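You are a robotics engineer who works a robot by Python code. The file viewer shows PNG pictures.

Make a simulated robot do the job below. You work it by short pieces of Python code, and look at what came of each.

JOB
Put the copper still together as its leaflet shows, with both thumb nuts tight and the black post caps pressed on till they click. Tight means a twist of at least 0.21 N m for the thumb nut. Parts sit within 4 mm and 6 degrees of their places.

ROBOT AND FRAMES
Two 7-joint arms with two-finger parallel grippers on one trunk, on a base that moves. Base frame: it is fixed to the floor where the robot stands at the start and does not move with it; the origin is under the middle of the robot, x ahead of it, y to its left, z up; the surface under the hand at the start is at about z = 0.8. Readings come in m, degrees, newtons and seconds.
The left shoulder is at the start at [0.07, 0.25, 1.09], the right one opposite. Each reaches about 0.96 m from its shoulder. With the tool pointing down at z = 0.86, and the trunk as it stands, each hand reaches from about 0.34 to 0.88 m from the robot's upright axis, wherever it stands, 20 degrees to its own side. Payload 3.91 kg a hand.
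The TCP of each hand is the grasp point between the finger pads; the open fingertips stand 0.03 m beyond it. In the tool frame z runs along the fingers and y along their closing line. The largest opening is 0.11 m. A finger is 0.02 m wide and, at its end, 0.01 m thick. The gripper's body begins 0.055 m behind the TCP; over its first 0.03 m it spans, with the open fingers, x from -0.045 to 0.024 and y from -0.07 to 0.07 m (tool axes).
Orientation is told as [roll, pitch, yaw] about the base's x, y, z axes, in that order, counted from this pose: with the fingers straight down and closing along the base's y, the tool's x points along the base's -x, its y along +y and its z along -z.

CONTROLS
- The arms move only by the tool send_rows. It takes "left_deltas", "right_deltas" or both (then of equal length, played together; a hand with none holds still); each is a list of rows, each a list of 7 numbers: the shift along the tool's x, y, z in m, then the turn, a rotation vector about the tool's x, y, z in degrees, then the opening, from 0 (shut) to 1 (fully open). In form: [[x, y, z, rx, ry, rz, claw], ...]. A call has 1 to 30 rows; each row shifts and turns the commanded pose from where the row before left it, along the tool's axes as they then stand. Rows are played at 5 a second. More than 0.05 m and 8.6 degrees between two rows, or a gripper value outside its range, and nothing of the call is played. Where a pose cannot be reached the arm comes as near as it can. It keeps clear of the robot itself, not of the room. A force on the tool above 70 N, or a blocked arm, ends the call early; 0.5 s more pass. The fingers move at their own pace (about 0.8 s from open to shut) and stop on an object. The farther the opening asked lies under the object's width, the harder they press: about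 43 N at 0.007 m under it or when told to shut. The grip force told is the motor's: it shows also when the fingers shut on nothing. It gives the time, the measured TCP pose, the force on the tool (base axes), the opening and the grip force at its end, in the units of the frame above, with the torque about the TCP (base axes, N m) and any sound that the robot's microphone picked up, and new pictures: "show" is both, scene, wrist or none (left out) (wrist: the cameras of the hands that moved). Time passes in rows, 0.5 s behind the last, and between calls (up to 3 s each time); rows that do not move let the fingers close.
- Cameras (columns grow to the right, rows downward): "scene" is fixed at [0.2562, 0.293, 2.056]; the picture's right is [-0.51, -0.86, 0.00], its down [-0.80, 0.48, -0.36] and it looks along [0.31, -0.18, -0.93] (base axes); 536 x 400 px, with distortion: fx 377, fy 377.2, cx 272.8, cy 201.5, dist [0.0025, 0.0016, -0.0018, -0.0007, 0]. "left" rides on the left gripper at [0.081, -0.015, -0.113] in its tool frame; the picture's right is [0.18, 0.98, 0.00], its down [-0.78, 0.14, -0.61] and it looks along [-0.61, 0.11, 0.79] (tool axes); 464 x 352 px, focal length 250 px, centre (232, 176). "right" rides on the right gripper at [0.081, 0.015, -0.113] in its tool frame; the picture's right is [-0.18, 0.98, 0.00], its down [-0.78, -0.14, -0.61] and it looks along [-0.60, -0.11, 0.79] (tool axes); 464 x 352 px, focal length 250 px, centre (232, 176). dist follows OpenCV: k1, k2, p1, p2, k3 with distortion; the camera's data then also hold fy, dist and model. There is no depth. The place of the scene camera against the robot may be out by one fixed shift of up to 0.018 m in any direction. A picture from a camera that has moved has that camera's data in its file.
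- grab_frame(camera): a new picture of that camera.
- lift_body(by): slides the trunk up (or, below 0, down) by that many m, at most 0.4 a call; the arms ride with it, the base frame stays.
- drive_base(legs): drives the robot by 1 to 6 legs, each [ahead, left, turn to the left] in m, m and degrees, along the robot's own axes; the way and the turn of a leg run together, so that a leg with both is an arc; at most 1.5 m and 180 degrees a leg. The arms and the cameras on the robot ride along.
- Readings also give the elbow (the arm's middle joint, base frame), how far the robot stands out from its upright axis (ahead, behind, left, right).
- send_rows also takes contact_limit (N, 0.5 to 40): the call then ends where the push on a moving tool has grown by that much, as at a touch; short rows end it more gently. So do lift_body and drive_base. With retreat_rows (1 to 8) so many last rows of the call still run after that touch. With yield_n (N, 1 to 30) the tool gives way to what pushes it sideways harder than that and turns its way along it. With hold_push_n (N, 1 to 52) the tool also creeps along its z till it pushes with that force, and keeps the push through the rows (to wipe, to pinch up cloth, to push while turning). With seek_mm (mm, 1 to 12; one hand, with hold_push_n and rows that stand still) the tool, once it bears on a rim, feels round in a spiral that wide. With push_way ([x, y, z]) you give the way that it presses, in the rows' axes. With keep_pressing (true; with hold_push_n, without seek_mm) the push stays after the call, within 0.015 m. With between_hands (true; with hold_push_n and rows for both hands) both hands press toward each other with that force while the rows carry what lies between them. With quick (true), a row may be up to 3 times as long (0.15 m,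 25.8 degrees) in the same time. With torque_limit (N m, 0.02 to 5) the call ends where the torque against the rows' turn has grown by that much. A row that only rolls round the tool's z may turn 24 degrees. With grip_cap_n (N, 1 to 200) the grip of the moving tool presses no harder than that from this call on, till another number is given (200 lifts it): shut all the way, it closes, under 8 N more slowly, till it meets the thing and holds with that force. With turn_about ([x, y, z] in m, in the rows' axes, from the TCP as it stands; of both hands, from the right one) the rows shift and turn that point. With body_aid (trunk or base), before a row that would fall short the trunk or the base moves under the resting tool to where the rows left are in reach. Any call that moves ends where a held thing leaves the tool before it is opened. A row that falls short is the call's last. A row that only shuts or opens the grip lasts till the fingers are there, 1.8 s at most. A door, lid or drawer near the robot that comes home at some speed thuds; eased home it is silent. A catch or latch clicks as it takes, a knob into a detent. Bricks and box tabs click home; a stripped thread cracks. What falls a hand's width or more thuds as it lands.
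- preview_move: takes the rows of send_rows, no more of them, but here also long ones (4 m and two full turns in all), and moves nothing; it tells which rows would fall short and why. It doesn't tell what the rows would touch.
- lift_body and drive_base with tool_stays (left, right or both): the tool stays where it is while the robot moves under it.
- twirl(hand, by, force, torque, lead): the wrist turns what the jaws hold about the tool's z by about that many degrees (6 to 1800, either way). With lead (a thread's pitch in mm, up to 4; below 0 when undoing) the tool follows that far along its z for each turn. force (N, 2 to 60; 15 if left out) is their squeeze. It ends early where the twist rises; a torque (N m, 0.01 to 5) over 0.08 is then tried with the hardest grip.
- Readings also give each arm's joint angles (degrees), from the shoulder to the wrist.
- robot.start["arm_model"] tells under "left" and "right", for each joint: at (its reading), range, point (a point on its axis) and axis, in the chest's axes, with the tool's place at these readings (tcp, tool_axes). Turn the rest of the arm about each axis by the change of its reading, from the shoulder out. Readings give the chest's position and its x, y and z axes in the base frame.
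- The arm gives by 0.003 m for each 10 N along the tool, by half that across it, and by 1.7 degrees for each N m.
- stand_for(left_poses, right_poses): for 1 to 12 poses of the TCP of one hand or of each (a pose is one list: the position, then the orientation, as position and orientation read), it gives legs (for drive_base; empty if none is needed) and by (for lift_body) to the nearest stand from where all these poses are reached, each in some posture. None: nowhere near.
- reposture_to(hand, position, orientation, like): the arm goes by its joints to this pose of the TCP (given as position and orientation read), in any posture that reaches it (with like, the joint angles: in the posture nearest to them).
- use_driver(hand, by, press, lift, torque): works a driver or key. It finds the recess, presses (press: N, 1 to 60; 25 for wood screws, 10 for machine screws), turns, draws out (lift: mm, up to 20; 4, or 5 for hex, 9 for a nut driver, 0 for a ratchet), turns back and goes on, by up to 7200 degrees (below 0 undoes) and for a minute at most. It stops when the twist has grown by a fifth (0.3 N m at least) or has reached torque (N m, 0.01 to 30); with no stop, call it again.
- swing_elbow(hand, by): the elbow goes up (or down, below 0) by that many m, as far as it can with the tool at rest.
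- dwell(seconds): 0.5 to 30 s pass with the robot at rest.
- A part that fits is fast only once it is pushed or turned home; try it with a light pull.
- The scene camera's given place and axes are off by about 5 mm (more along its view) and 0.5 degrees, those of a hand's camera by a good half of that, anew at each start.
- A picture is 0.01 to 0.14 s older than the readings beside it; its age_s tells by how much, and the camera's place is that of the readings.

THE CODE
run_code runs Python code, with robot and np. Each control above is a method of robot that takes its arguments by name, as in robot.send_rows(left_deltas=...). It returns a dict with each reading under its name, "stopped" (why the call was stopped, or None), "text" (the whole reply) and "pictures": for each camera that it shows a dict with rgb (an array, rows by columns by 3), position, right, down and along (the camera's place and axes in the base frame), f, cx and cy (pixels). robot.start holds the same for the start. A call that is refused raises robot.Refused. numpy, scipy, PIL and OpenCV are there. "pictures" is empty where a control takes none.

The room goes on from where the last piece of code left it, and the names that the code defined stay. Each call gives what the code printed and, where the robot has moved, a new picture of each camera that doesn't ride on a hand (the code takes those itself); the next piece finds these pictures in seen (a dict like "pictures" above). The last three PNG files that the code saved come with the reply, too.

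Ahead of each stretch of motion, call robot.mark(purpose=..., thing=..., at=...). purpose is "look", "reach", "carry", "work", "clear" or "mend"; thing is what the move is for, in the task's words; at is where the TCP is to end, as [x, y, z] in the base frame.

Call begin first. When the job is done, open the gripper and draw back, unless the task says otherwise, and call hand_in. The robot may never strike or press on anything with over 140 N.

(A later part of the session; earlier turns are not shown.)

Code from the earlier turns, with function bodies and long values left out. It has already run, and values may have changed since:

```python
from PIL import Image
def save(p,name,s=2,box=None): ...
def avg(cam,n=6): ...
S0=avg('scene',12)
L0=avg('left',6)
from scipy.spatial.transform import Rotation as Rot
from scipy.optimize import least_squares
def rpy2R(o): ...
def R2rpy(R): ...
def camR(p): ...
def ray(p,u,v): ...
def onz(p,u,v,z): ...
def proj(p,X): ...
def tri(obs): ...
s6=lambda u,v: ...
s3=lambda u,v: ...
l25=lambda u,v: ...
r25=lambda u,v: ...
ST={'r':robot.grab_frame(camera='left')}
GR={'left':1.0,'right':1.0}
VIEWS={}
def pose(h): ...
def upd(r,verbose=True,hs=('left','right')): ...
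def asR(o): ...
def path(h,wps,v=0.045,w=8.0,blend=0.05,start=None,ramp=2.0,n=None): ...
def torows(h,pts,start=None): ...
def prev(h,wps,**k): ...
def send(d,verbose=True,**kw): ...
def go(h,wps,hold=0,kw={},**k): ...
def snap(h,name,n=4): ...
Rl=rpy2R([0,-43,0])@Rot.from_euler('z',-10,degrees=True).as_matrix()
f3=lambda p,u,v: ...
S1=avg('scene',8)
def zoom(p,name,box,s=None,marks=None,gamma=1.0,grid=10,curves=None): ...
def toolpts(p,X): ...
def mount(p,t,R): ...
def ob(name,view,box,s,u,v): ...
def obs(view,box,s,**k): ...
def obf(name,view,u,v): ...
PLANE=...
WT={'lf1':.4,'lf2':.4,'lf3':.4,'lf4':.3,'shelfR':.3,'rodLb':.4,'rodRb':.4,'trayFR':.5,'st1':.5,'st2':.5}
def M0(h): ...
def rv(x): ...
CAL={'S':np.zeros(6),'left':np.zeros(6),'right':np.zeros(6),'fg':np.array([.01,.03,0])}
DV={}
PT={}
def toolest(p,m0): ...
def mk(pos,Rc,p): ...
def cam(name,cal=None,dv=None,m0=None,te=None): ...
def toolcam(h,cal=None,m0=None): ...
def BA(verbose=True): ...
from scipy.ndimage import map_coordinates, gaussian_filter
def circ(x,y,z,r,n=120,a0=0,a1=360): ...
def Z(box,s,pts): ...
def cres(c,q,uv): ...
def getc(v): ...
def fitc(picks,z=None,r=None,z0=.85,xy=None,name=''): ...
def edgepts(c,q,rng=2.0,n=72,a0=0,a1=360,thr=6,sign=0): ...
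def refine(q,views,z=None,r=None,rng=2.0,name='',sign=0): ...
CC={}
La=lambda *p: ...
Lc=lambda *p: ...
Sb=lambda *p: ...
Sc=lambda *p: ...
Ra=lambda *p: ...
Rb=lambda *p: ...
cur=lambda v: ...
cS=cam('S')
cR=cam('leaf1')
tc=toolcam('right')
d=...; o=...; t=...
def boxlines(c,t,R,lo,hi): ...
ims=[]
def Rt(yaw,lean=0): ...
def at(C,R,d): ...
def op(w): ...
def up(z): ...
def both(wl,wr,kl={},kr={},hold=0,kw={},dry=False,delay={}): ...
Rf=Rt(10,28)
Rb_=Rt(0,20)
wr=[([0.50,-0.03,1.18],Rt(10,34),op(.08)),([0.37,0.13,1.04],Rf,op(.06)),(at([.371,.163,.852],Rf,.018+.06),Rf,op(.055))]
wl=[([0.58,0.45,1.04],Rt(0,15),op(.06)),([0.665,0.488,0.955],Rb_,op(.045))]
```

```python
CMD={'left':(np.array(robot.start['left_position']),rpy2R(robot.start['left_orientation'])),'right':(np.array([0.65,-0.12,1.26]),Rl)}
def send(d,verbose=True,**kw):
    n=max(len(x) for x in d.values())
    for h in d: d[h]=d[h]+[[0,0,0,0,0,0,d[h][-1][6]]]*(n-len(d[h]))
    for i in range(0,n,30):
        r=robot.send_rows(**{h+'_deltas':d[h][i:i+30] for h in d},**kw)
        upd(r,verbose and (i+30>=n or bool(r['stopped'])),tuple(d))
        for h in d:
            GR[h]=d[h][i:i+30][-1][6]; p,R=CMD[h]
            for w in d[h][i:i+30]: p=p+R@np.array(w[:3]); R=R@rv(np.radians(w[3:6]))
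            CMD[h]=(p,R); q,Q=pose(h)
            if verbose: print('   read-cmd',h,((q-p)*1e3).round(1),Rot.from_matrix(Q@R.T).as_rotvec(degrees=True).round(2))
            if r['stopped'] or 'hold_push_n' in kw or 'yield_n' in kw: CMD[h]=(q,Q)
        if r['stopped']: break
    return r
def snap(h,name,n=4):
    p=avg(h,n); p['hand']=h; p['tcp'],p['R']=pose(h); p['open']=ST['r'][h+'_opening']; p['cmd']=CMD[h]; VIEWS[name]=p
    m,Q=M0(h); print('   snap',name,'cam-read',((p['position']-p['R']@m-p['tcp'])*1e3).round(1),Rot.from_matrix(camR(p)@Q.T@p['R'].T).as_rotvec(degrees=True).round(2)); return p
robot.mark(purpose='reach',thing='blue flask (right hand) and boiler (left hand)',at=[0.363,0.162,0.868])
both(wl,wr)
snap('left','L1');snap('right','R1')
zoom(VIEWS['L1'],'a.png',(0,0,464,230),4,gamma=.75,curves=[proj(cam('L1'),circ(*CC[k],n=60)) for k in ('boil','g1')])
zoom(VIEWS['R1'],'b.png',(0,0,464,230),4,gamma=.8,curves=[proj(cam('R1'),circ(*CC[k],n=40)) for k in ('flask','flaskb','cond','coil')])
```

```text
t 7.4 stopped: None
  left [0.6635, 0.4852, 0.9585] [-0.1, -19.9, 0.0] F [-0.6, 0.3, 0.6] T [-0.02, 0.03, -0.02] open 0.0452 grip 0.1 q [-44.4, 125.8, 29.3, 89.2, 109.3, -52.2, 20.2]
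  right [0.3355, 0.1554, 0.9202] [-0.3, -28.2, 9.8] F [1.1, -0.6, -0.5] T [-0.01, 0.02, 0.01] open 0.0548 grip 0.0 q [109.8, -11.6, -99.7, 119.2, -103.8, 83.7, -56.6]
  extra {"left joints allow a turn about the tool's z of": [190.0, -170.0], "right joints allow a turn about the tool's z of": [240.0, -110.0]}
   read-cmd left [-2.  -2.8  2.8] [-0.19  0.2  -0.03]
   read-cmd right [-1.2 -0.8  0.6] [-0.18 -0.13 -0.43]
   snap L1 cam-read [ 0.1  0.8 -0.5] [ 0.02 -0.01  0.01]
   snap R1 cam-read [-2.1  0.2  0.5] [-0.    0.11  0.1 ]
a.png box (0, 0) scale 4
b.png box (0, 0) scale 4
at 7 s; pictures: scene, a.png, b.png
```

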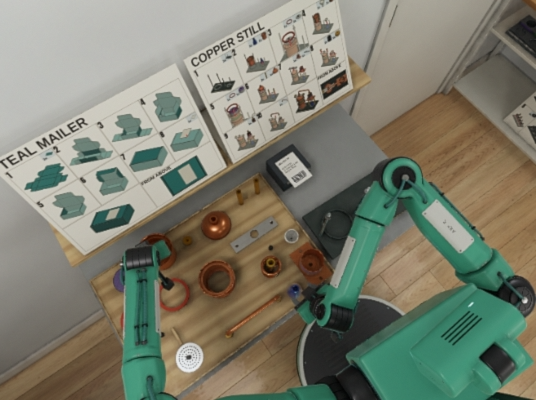

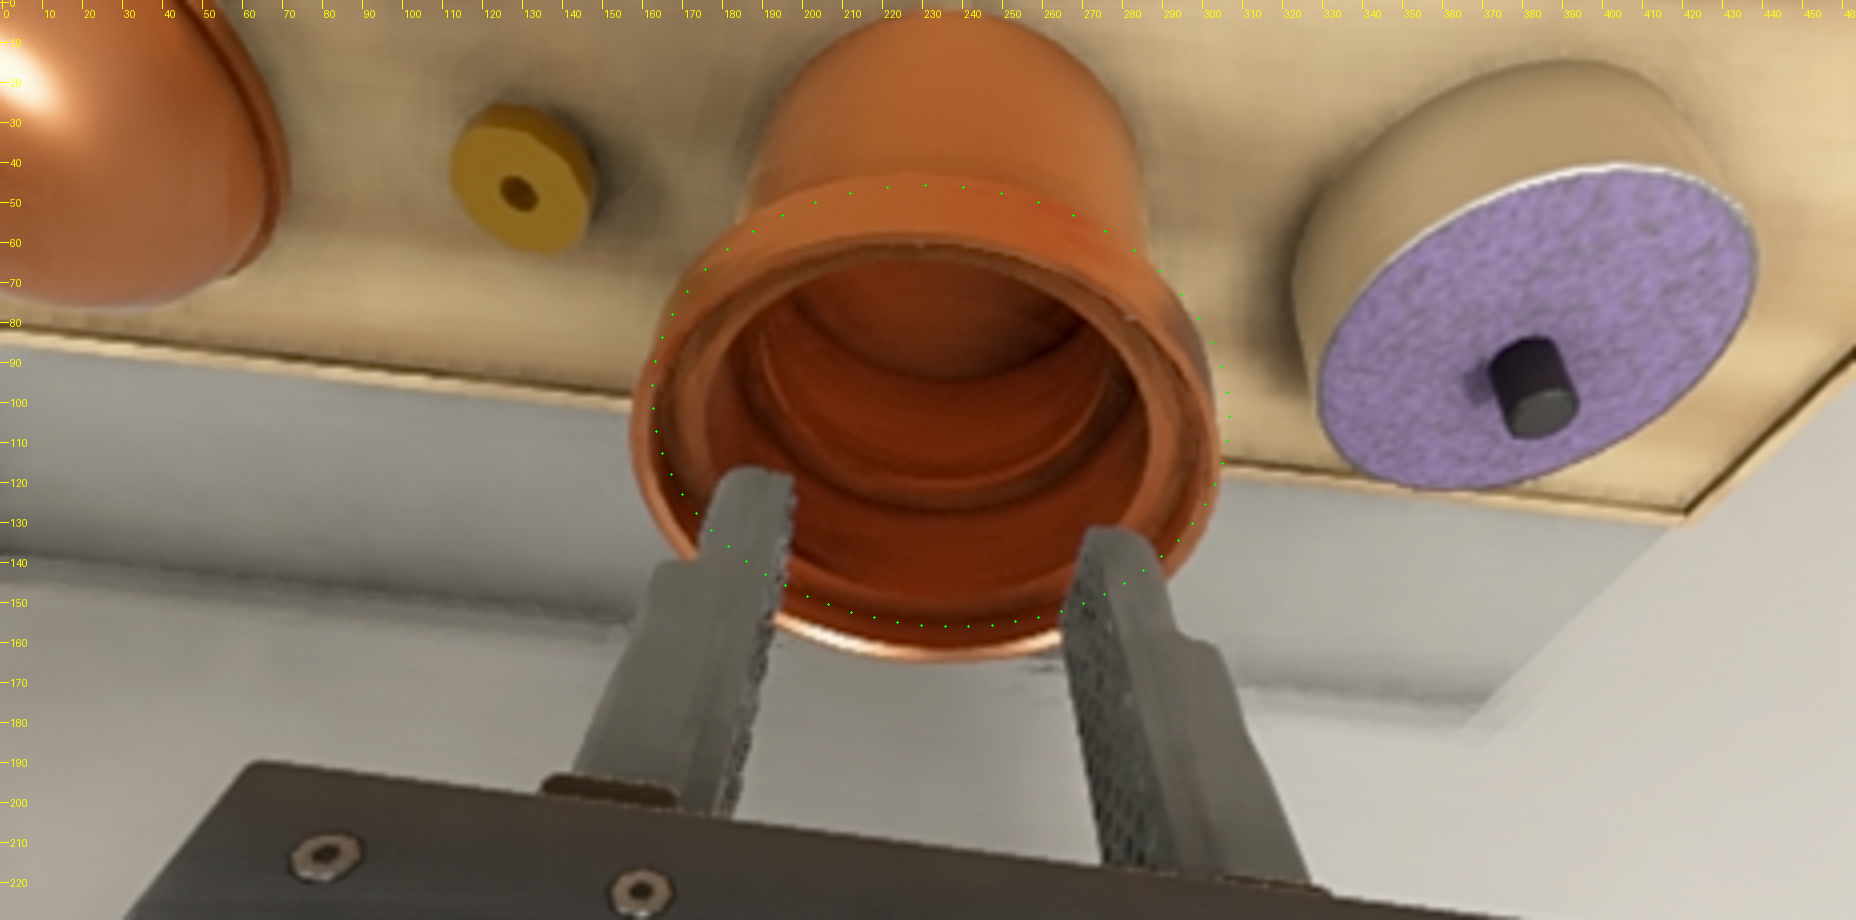

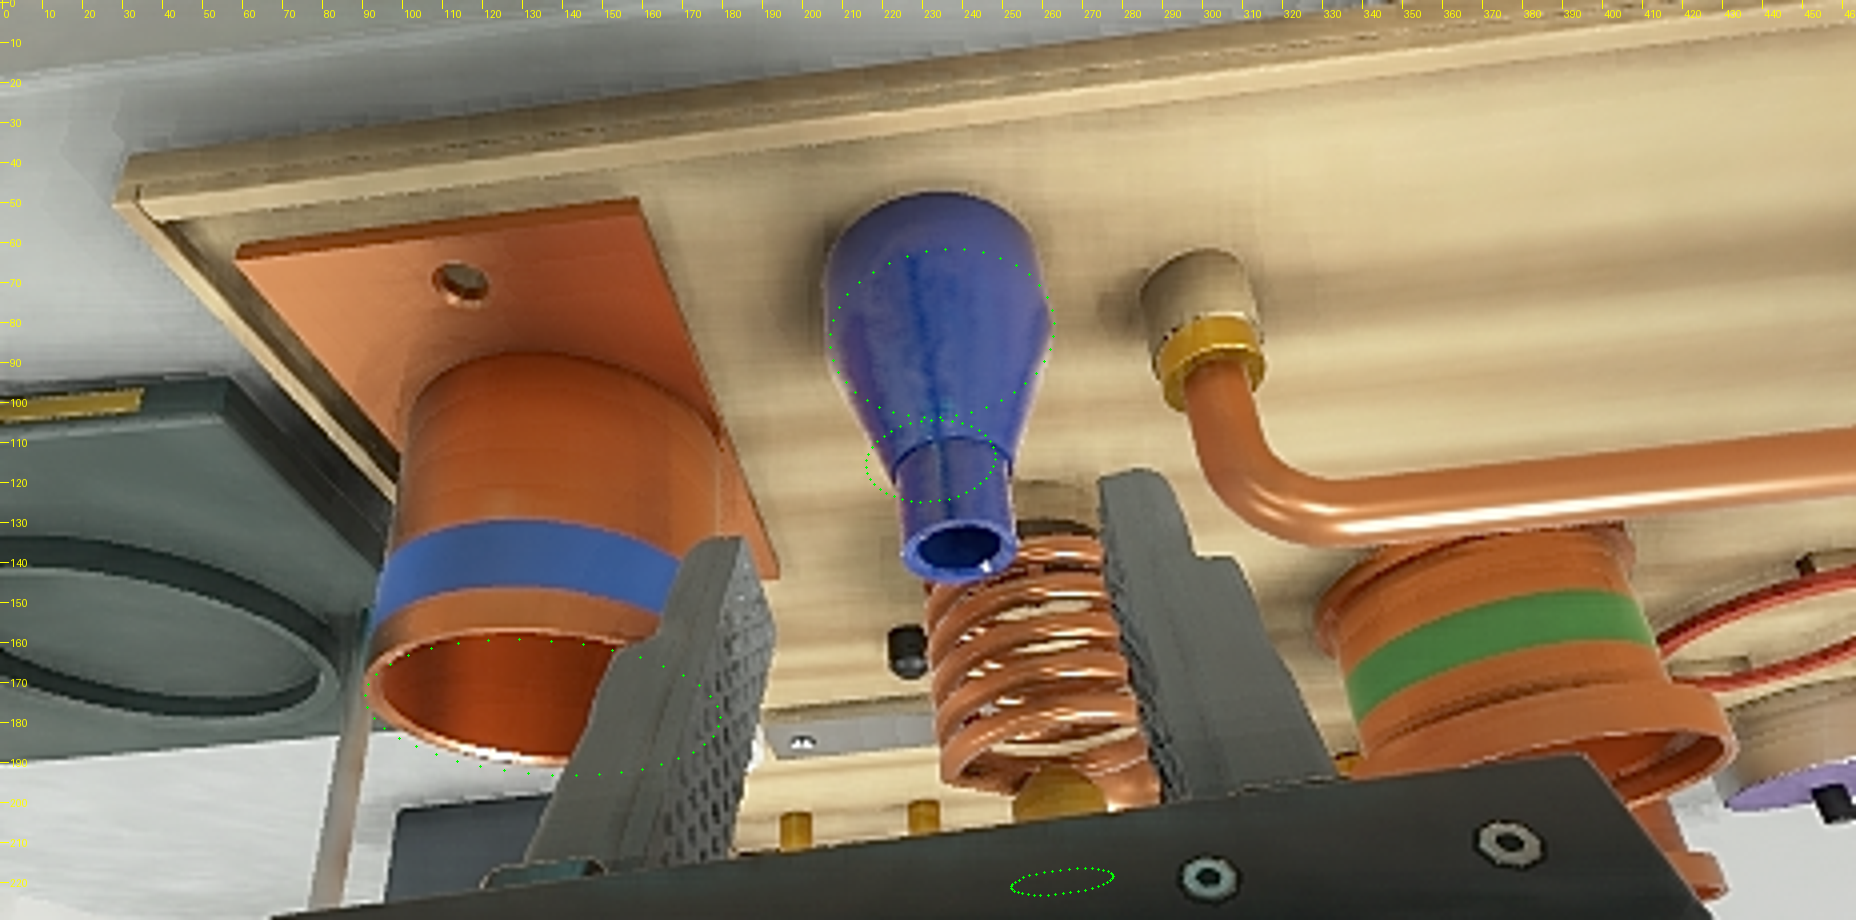

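```python
S2=avg('scene',8)
obs('L1',(0,0),4,nut1=(519,194),bknob=(1541,414),trayFL=(1686,527))
obs('S',(85,220),9,bknob=(351,527),trayFL=(40,550))
obs('R1',(0,0),4,condh2=(463,284),condc3=(236,260),condc4=(640,212),condc2=(780,578),flask=(959,550),barh1=(802,741),trayNR=(114,205),cap1=(911,662))
obs('S',(190,165),9,condh2=(1178,1020),condc3=(1283,975),condc4=(1113,1108),flask=(949,1110),trayNR=(1336,995))
WT.update(trayFL=.4,trayNR=.4)
PLANE[9]+=['condh2','condc3','condc4']
BA(['flask','nut1','bknob','condh1','condh2','cap1','barh1','trayFL','trayNR','rodL','rodR'])
for k in ('S','left','right'): print(k,CAL[k][:3]*1e3,np.degrees(CAL[k][3:]))
print({v:(d[:3]*1e3).round(1) for v,d in DV.items()})
zoom(VIEWS['L1'],'a.png',(150,0,315,170),7,gamma=.65)
zoom(VIEWS['R1'],'b.png',(190,35,340,155),9,gamma=.7)
zoom(S2,'c.png',(185,245,300,350),10,gamma=.8)
```

```text
cost 45.39700001008336 333
S [13.7002  4.5527  8.041 ] [-0.5929 -0.2862  0.0122]
left [-2.0022  0.3759  2.6026] [-0.4867  0.0987 -0.15  ]
right [-0.974   0.0613 -0.2568] [-0.2227 -0.0519 -0.0901]
fg [0.0097 0.0296 0.0006]
L0 [ 0.2641 -0.0201  0.1079] [-0.0046 -0.0128  0.011 ]
L1 [-0.1776  0.2561 -0.0578] [-0.0057  0.0028 -0.004 ]
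R0 [-0.0557  0.2986 -0.1829] [-0.0086 -0.0104  0.0112]
R1 [-0.0523 -0.5319  0.0874] [ 0.0071  0.0074 -0.0037]
leaf1 [ 0.0067 -0.0524  0.0301] [ 0.0017 -0.0001  0.001 ]
rodR [ 0.4912 -0.154   1.0444] {'R0': [-0.0, -0.3], 'S': [0.3, -0.1]}
rodL [ 0.4843 -0.009   1.0444] {'R0': [0.1, -0.2], 'S': [-0.1, -1.0]}
barh1 [0.6096 0.1104 0.8157] {'R0': [0.1, 0.1], 'S': [-0.1, 0.1], 'R1': [-0.3, -0.2]}
cap1 [0.5334 0.1583 0.8206] {'R0': [-0.3, 0.1], 'L0': [0.4, -0.8], 'S': [-0.1, -0.0], 'R1': [0.0, 0.4]}
condh1 [0.4741 0.077  0.8119] {'R0': [0.1, -0.2], 'L0': [-0.2, 0.1], 'S': [-0.1, -0.2]}
nut1 [0.6989 0.3882 0.8222] {'L0': [-0.1, -0.1], 'S': [0.1, -0.0], 'L1': [0.1, 0.0]}
bknob [0.6759 0.6128 0.8628] {'L1': [0.1, -0.1], 'S': [0.0, -0.2]}
trayFL [0.7445 0.7283 0.8091] {'L1': [0.2, -0.1], 'S': [0.0, -0.3]}
condh2 [0.3625 0.0676 0.812 ] {'R1': [0.0, -0.1], 'S': [-0.1, -0.2]}
flask [0.3714 0.1646 0.8779] {'R1': [-0.0, 0.0], 'S': [-0.1, 0.1]}
trayNR [0.3403 0.0137 0.8127] {'R1': [-0.1, -0.0], 'S': [-0.3, -0.0]}
S [13.7002  4.5527  8.041 ] [-0.5929 -0.2862  0.0122]
left [-2.0022  0.3759  2.6026] [-0.4867  0.0987 -0.15  ]
right [-0.974   0.0613 -0.2568] [-0.2227 -0.0519 -0.0901]
{'L0': array([ 0.3, -0. ,  0.1]), 'R0': array([-0.1,  0.3, -0.2]), 'leaf1': array([ 0. , -0.1,  0. ]), 'L1': array([-0.2,  0.3, -0.1]), 'R1': array([-0.1, -0.5,  0.1])}
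a.png box (150, 0) scale 7
b.png box (190, 35) scale 9
c.png box (185, 245) scale 10
at 7 s; pictures: a.png, b.png, c.png
```

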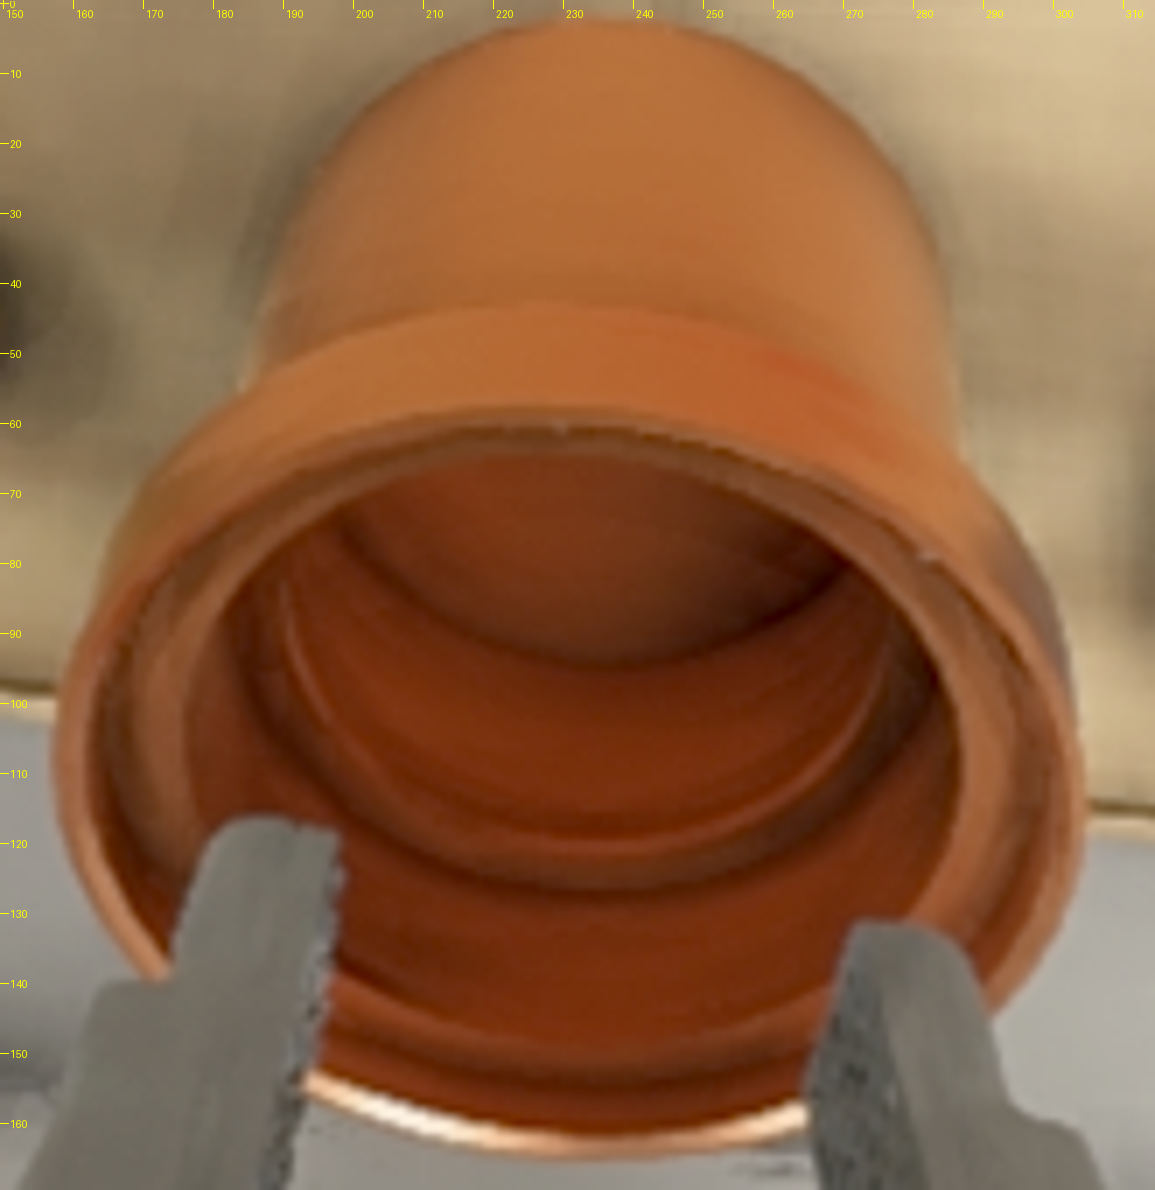

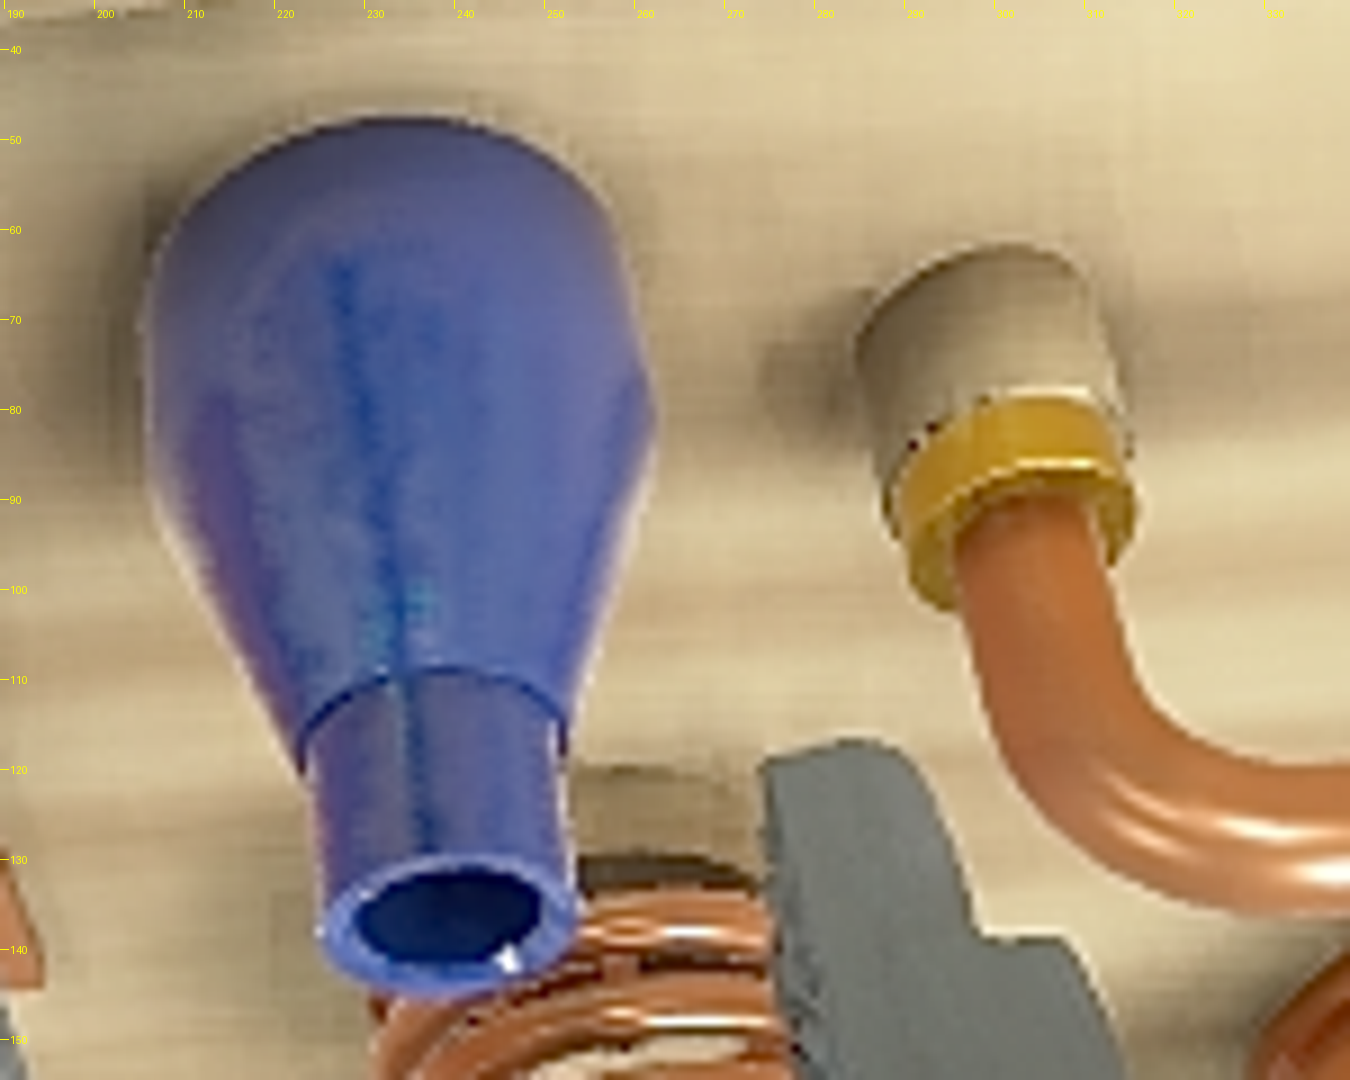

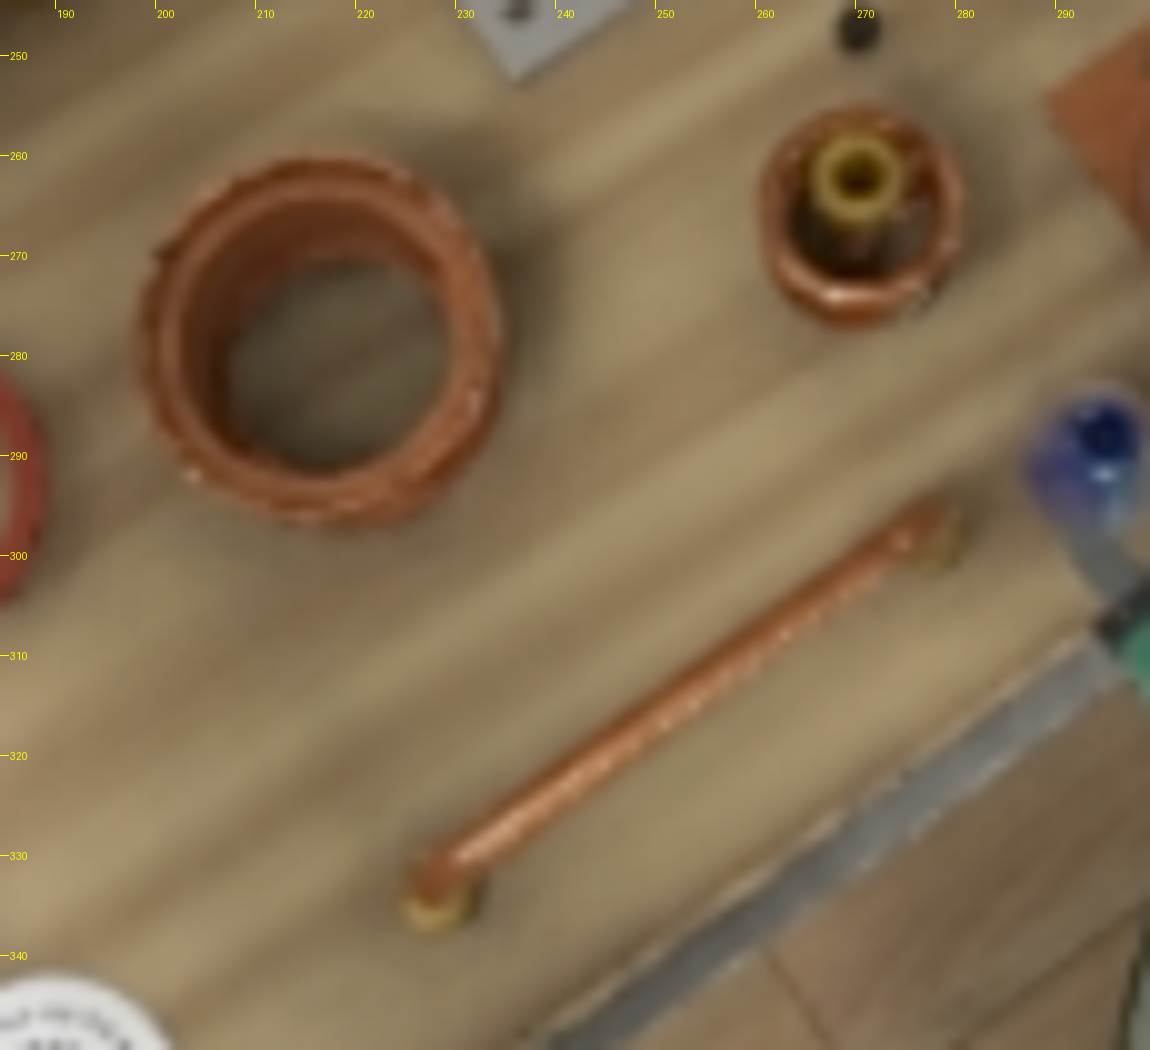

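```python
VIEWS['S2']=S2; S2['hand']=None
A=lambda *p:Z((150,0),7,p); B=lambda *p:Z((190,35),9,p); C2=lambda *p:Z((185,245),10,p)
q=fitc({'L1':A((52,760),(90,880),(145,972),(305,1087),(450,1138),(610,1158),(790,1132),(1000,1000),(1060,910),(1085,800),(550,404),(350,440),(800,452)),'S':Sc((473,290),(650,120),(610,437),(520,165))},name='lip outer'); CC['boil']=q; xy=q[:2]
fitc({'L1':A((85,760),(165,965),(315,1072),(600,1135),(800,1105),(1052,800),(560,425),(930,555),(150,605))},z=q[2],name='lip inner')
fitc({'L1':A((185,730),(270,555),(545,452),(800,530),(962,760),(915,910),(600,1043),(340,975))},xy=xy,z0=.88,name='bore')
fitc({'L1':A((133,700),(165,830),(600,1075),(1020,780),(340,1010))},xy=xy,z0=.88,name='seat outer')
fitc({'L1':A((280,585),(350,745),(600,843),(830,745),(890,640))},xy=xy,name='ledge in')
fitc({'L1':A((245,670),(350,815),(600,893),(850,805),(935,690))},xy=xy,name='ledge out')
fitc({'L1':A((340,510),(450,620),(620,665),(770,625),(850,565))},xy=xy,z0=.81,name='floor')
fitc({'L1':A((320,160),(420,75),(610,17),(790,75),(890,180),(930,260))},xy=xy,z0=.81,name='bottom')
fitc({'L1':A((250,385),(400,320),(560,302),(750,335),(960,460),(1050,590),(120,515))},xy=xy,z0=.87,name='collar bottom')
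q=fitc({'R1':B((318,935),(380,870),(460,852),(550,872),(582,915),(530,975),(430,998),(350,980))},z=PT['flask'][2],name='flask top'); xy=q[:2]; CC['flask']=q
fitc({'R1':B((356,922),(455,868),(541,910),(445,964))},z=q[2],name='flask bore')
fitc({'R1':B((308,735),(360,690),(435,668),(520,682),(560,715))},xy=xy,name='neck base')
fitc({'R1':B((160,260),(250,165),(400,117),(520,137),(600,200))},xy=xy,z0=.81,name='flask bottom')
R14=lambda *p:Z((0,0),4,p)
CC['col']=fitc({'L0':La((50,790),(253,606),(452,780),(240,967)),'S2':C2((137,340),(320,147),(503,330),(190,480),(200,195),(440,190)),'R1':R14((1738,742),(1650,800),(1650,715))},name='col')
CC['cond']=fitc({'L0':Lc((207,75),(300,265),(470,347),(585,215),(540,90)),'S':Sb((1110,760),(1204,860),(1110,965),(1000,865)),'R1':R14((364,682),(520,627),(420,735),(540,765),(640,640))},name='cond')
print(onz(cam('R1'),*R14((636,198))[0],.8),tri([(cam('R1'),*R14((636,198))[0]),(cS,*proj(cS,PT['condc4'])[0])]))
```

```text
lip outer [0.6962 0.4859 0.8963 0.0561] rms 0.52
lip inner [0.6949 0.4859 0.8963 0.0528] rms 0.75
bore [0.6962 0.4859 0.8862 0.0442] rms 0.43
seat outer [0.6962 0.4859 0.8865 0.05  ] rms 0.53
ledge in [0.6962 0.4859 0.8547 0.0379] rms 0.6
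ledge out [0.6962 0.4859 0.8588 0.0439] rms 0.38
floor [0.6962 0.4859 0.8114 0.0424] rms 0.14
bottom [0.6962 0.4859 0.8038 0.0457] rms 0.78
collar bottom [0.6962 0.4859 0.8817 0.0565] rms 0.13
flask top [0.3724 0.1648 0.8779 0.0112] rms 0.07
flask bore [0.3707 0.1646 0.8779 0.0077] rms 0.24
neck base [    0.3724     0.1648 -4089.925   5184.6889] rms 2.77
flask bottom [0.3724 0.1648 0.8091 0.024 ] rms 0.45
col [0.5212 0.3596 0.8875 0.0566] rms 0.65
cond [0.4179 0.0728 0.8828 0.0375] rms 0.44
[0.3539 0.1046 0.8   ] (array([0.3479, 0.1065, 0.8076]), [array([ 0.1, -0. ]), array([ 0., -0.])])
at 7 s; pictures: none, as the robot has not moved
```

```python
Cb=np.array([0.6958,0.4859]); Cf=np.array([0.3718,0.1647,0.870])
tl=at([Cb[0]+.0037,Cb[1],0.870],Rb_,.03); tr=at(Cf,Rf,.021)
robot.mark(purpose='reach',thing='blue flask (right hand) and boiler (left hand)',at=list(tr))
both([(tl,Rb_,op(.052))],[(tr,Rf,op(.04))],kl=dict(v=.02),kr=dict(v=.02))
print(tl,tr)
def cl(h,g,n=4,t=None,R=None):
    """rows that finish a small correction and then work the grip"""
    rows=[[0,0,0,0,0,0,g] for i in range(n)]
    return rows
r=send({'left':cl('left',op(.075)),'right':cl('right',op(.0175))})
snap('left','L2');snap('right','R2')
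zoom(VIEWS['L2'],'a.png',(0,0,464,260),3,gamma=.75)
zoom(VIEWS['R2'],'b.png',(0,0,464,260),3,gamma=.8)
```

```text
t 9.1 stopped: None
  left [0.6895, 0.4868, 0.8961] [-0.1, -20.1, -0.1] F [0.1, 0.9, -0.2] T [0.04, 0.02, -0.03] open 0.052 grip 0.0 q [-54.0, 128.5, 30.6, 84.3, 109.5, -45.3, 19.3]
  right [0.3637, 0.1629, 0.889] [-0.1, -27.9, 10.3] F [-0.3, -0.4, 0.3] T [-0.02, -0.02, 0.01] open 0.0399 grip 0.0 q [106.9, -11.3, -104.2, 115.7, -107.9, 80.0, -59.6]
  extra {"left joints allow a turn about the tool's z of": [190.0, -170.0], "right joints allow a turn about the tool's z of": [250.0, -110.0]}
   read-cmd left [-2.  -2.2  0.6] [-0.29  0.1  -0.17]
   read-cmd right [ 0.5 -1.1  1.1] [-0.28 -0.05 -0.18]
[0.6892 0.4859 0.8982] [0.3621 0.163  0.8885]
t 14.9 stopped: None
  left [0.6893, 0.4872, 0.896] [0.1, -20.2, -0.1] F [0.2, -1.3, 1.0] T [0.08, 0.01, -0.02] open 0.0669 grip 0.1 q [-54.0, 128.5, 30.5, 84.3, 109.4, -45.3, 19.3]
  right [0.363, 0.1632, 0.8903] [0.2, -28.1, 10.3] F [-0.2, -0.5, 3.2] T [0.01, -0.02, -0.01] open 0.0231 grip 33.2 q [107.0, -11.3, -104.1, 115.7, -108.1, 80.0, -59.5]
  extra {'left_mean force': [0.34, -1.66, 0.66], 'right_mean force': [-0.4, -0.07, 2.48], "left joints allow a turn about the tool's z of": [190.0, -170.0], "right joints allow a turn about the tool's z of": [250.0, -110.0]}
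   read-cmd left [-2.2 -1.8  0.5] [-0.1 -0.  -0.1]
   read-cmd right [-0.2 -0.8  2.4] [ 0.02 -0.2  -0.04]
   snap L2 cam-read [-0.1  0.5 -0.8] [ 0.02 -0.01 -0.05]
   snap R2 cam-read [0.4 0.3 1.1] [-0.03  0.02  0.03]
a.png box (0, 0) scale 3
b.png box (0, 0) scale 3
at 19 s; pictures: scene, a.png, b.png
```

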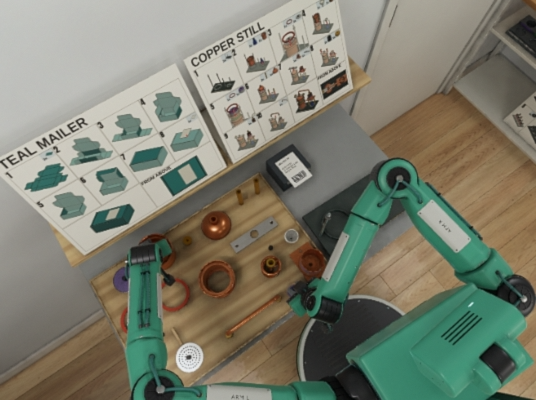

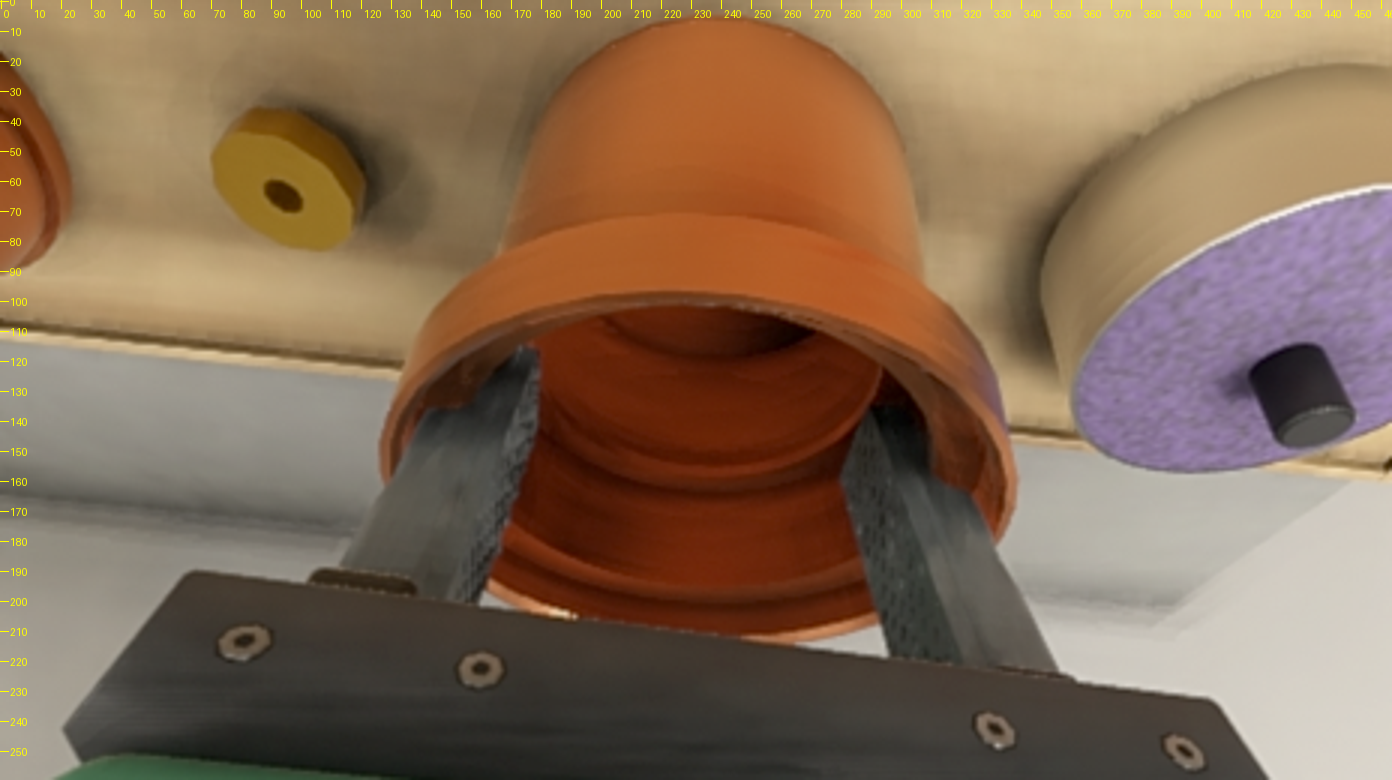

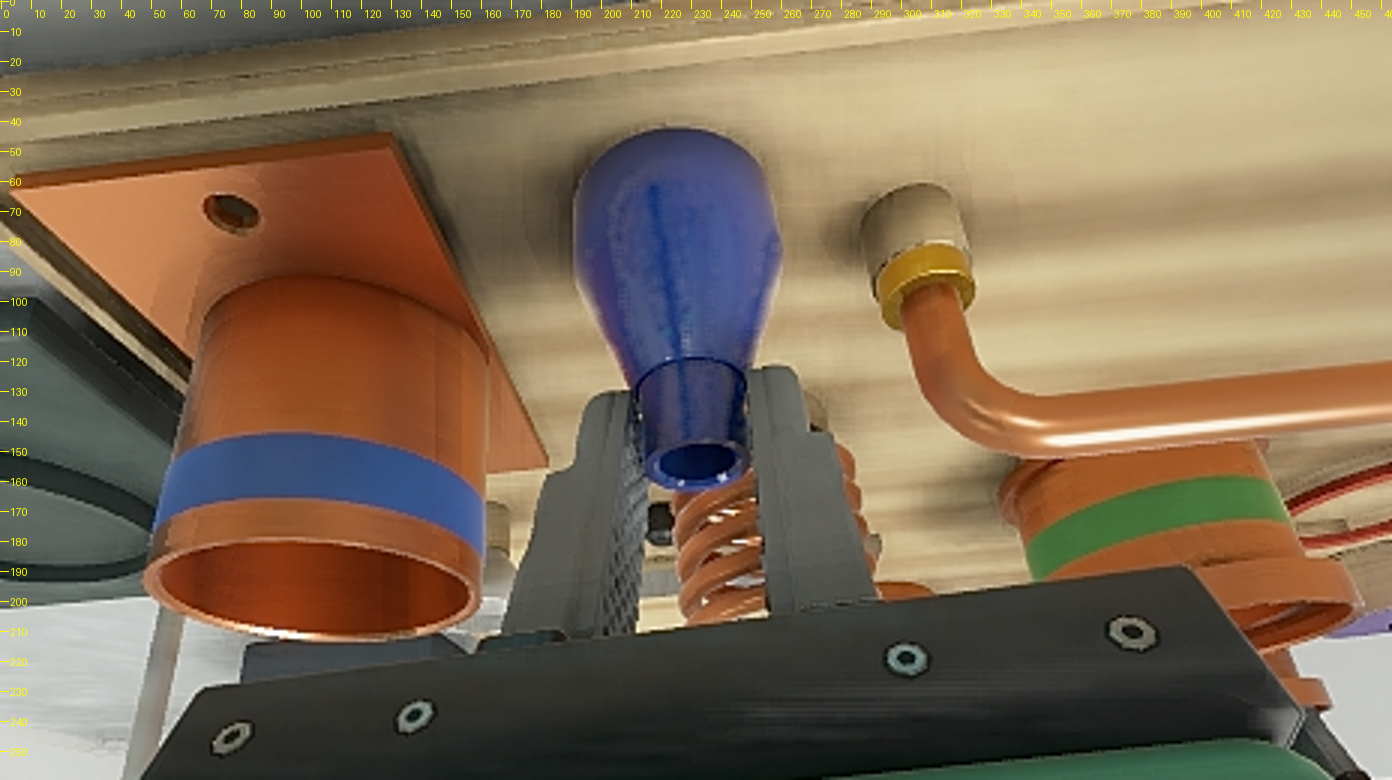

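```python
pr,Rr=pose('right'); pl,RL=pose('left')
ringS=(PT['post1']+PT['post2'])/2
offF=pr-np.array([Cf[0],Cf[1],0.807])   # TCP minus flask bottom centre
goal=np.array([ringS[0],ringS[1],0.8135])+offF
robot.mark(purpose='carry',thing='blue flask to its ring; boiler lifted',at=list(goal))
wr=[(pr+[-.005,0,.10],Rf),([0.37,-0.03,1.0],Rf),([0.41,-0.255,0.97],Rf),(goal+[0,0,.04],Rf),(goal+[0,0,.025],Rf)]
wl=[(pl+[-.008,0,.03],Rb_)]
both(wl,wr,dry=True)
both(wl,wr,kl=dict(v=.01),kr=dict(v=[.03,.045,.045,.03,.015]),hold=2)
snap('left','L3');snap('right','R3')
zoom(VIEWS['L3'],'a.png',(0,0,464,260),3,gamma=.75)
zoom(VIEWS['R3'],'b.png',(0,0,464,260),4,gamma=.7,marks=proj(cam('R3'),[PT[k] for k in ('post1','post2','foot1','foot2','rodRb','baseNR','baseFR','baseFL')]),curves=[proj(cam('R3'),circ(*CC['ringS'],n=40))])
```

```text
16 right hand would fall short: row 9, 10, 11, 12 (row 9: joint 4 at its end (1 is at the shoulder); short by 0.008 m and 0.0 degrees; another posture of the arm reaches the last pose; with body_aid the robot looks for a place from which the rows are in reach)
t 22.2 stopped: None
  left [0.6812, 0.4878, 0.9231] [-0.2, -20.1, -0.1] F [-0.1, -0.2, -4.6] T [0.01, 0.03, 0.02] open 0.0669 grip 0.1 q [-50.4, 127.4, 30.4, 85.7, 109.7, -48.3, 19.0]
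  right [0.3783, -0.0789, 0.9921] [0.0, -27.8, 9.8] F [-0.2, -0.3, -0.8] T [0.02, 0.02, 0.02] open 0.0207 grip 17.8 q [115.3, 31.8, -96.5, 144.3, -99.2, 82.7, -75.7]
  extra {'right hand out of reach, approached as far as the arm can': 'row 10 (row 10: joint 4 at its end (1 is at the shoulder); short by 0.03 m and 0.0 degrees)', "left joints allow a turn about the tool's z of": [190.0, -170.0], "right joints allow a turn about the tool's z of": [250.0, -90.0]}
   read-cmd left [-2.3 -1.1 -2.4] [-0.29 -0.1  -0.27]
   read-cmd right [-109.5  186.4   73. ] [-0.02 -0.01 -0.24]
   snap L3 cam-read [ 0.5  0.3 -0.5] [0.   0.01 0.02]
   snap R3 cam-read [1.7 0.2 0.6] [0.02 0.02 0.11]
a.png box (0, 0) scale 3
b.png box (0, 0) scale 4
at 26 s; pictures: scene, a.png, b.png
```

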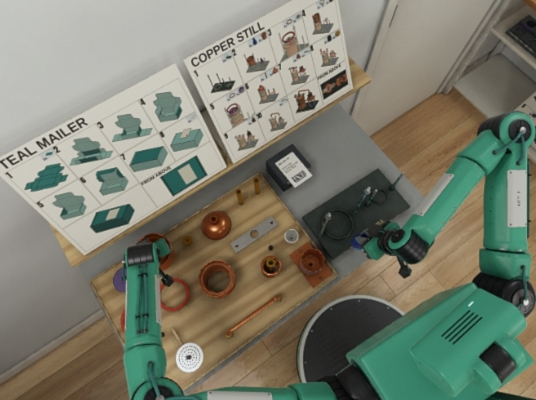

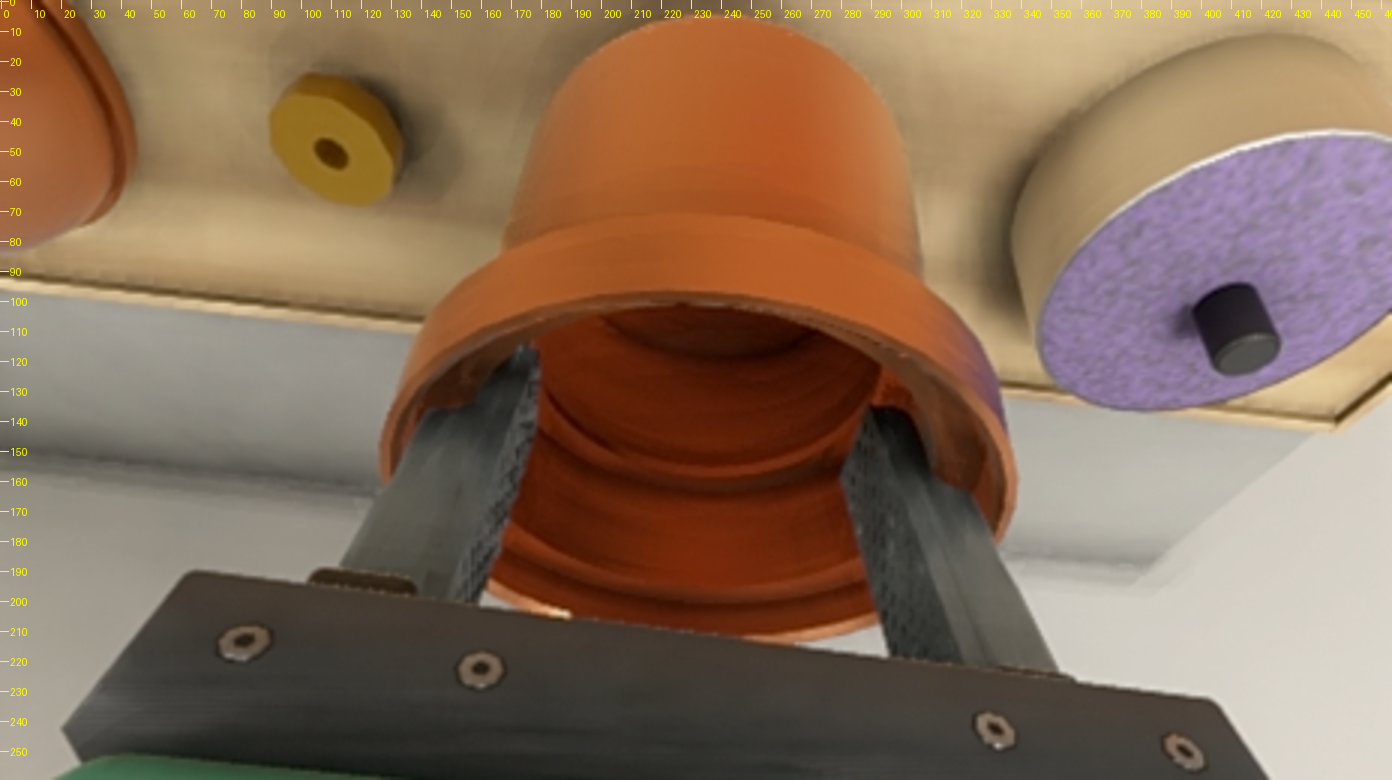

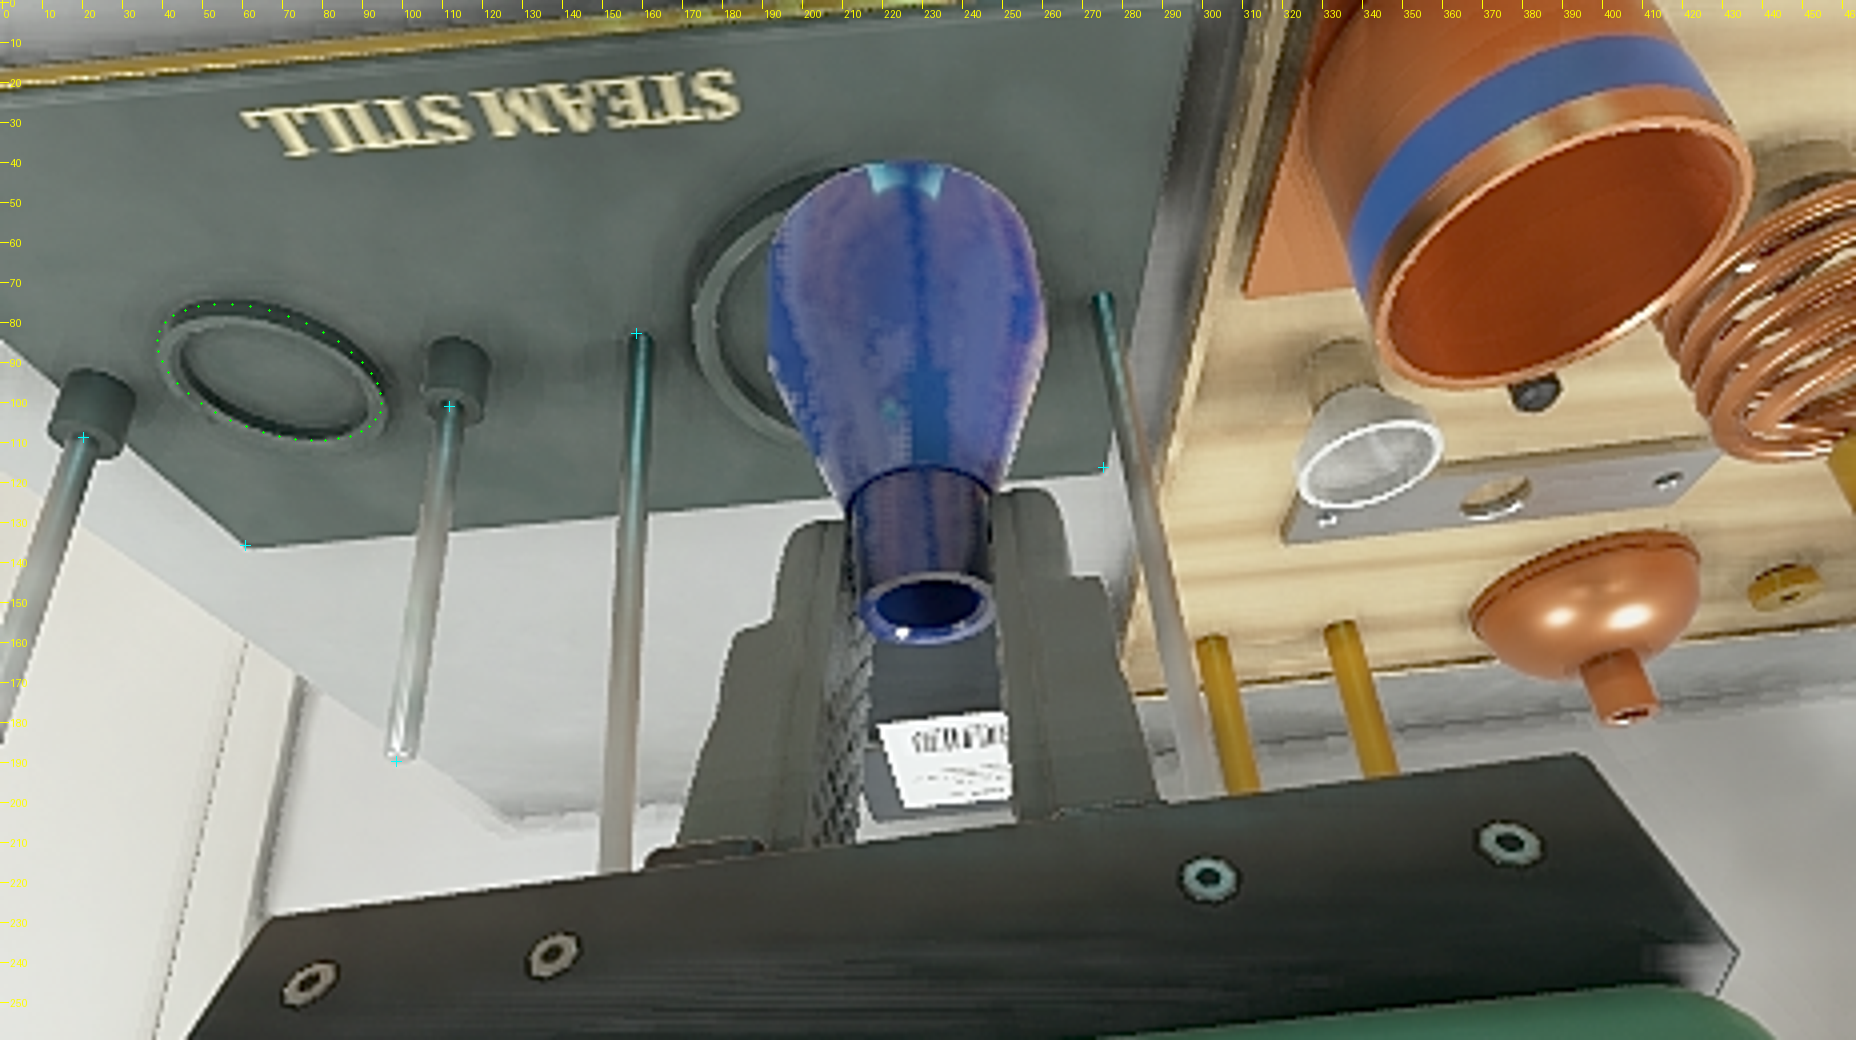

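```python
zoom(VIEWS['R3'],'a.png',(0,60,180,200),8,gamma=.7)
zoom(VIEWS['R3'],'b.png',(260,60,464,200),7,gamma=.8)
zoom(VIEWS['R3'],'c.png',(165,25,290,170),8,gamma=.7)
```

```text
a.png box (0, 60) scale 8
b.png box (260, 60) scale 7
c.png box (165, 25) scale 8
at 26 s; pictures: a.png, b.png, c.png
```

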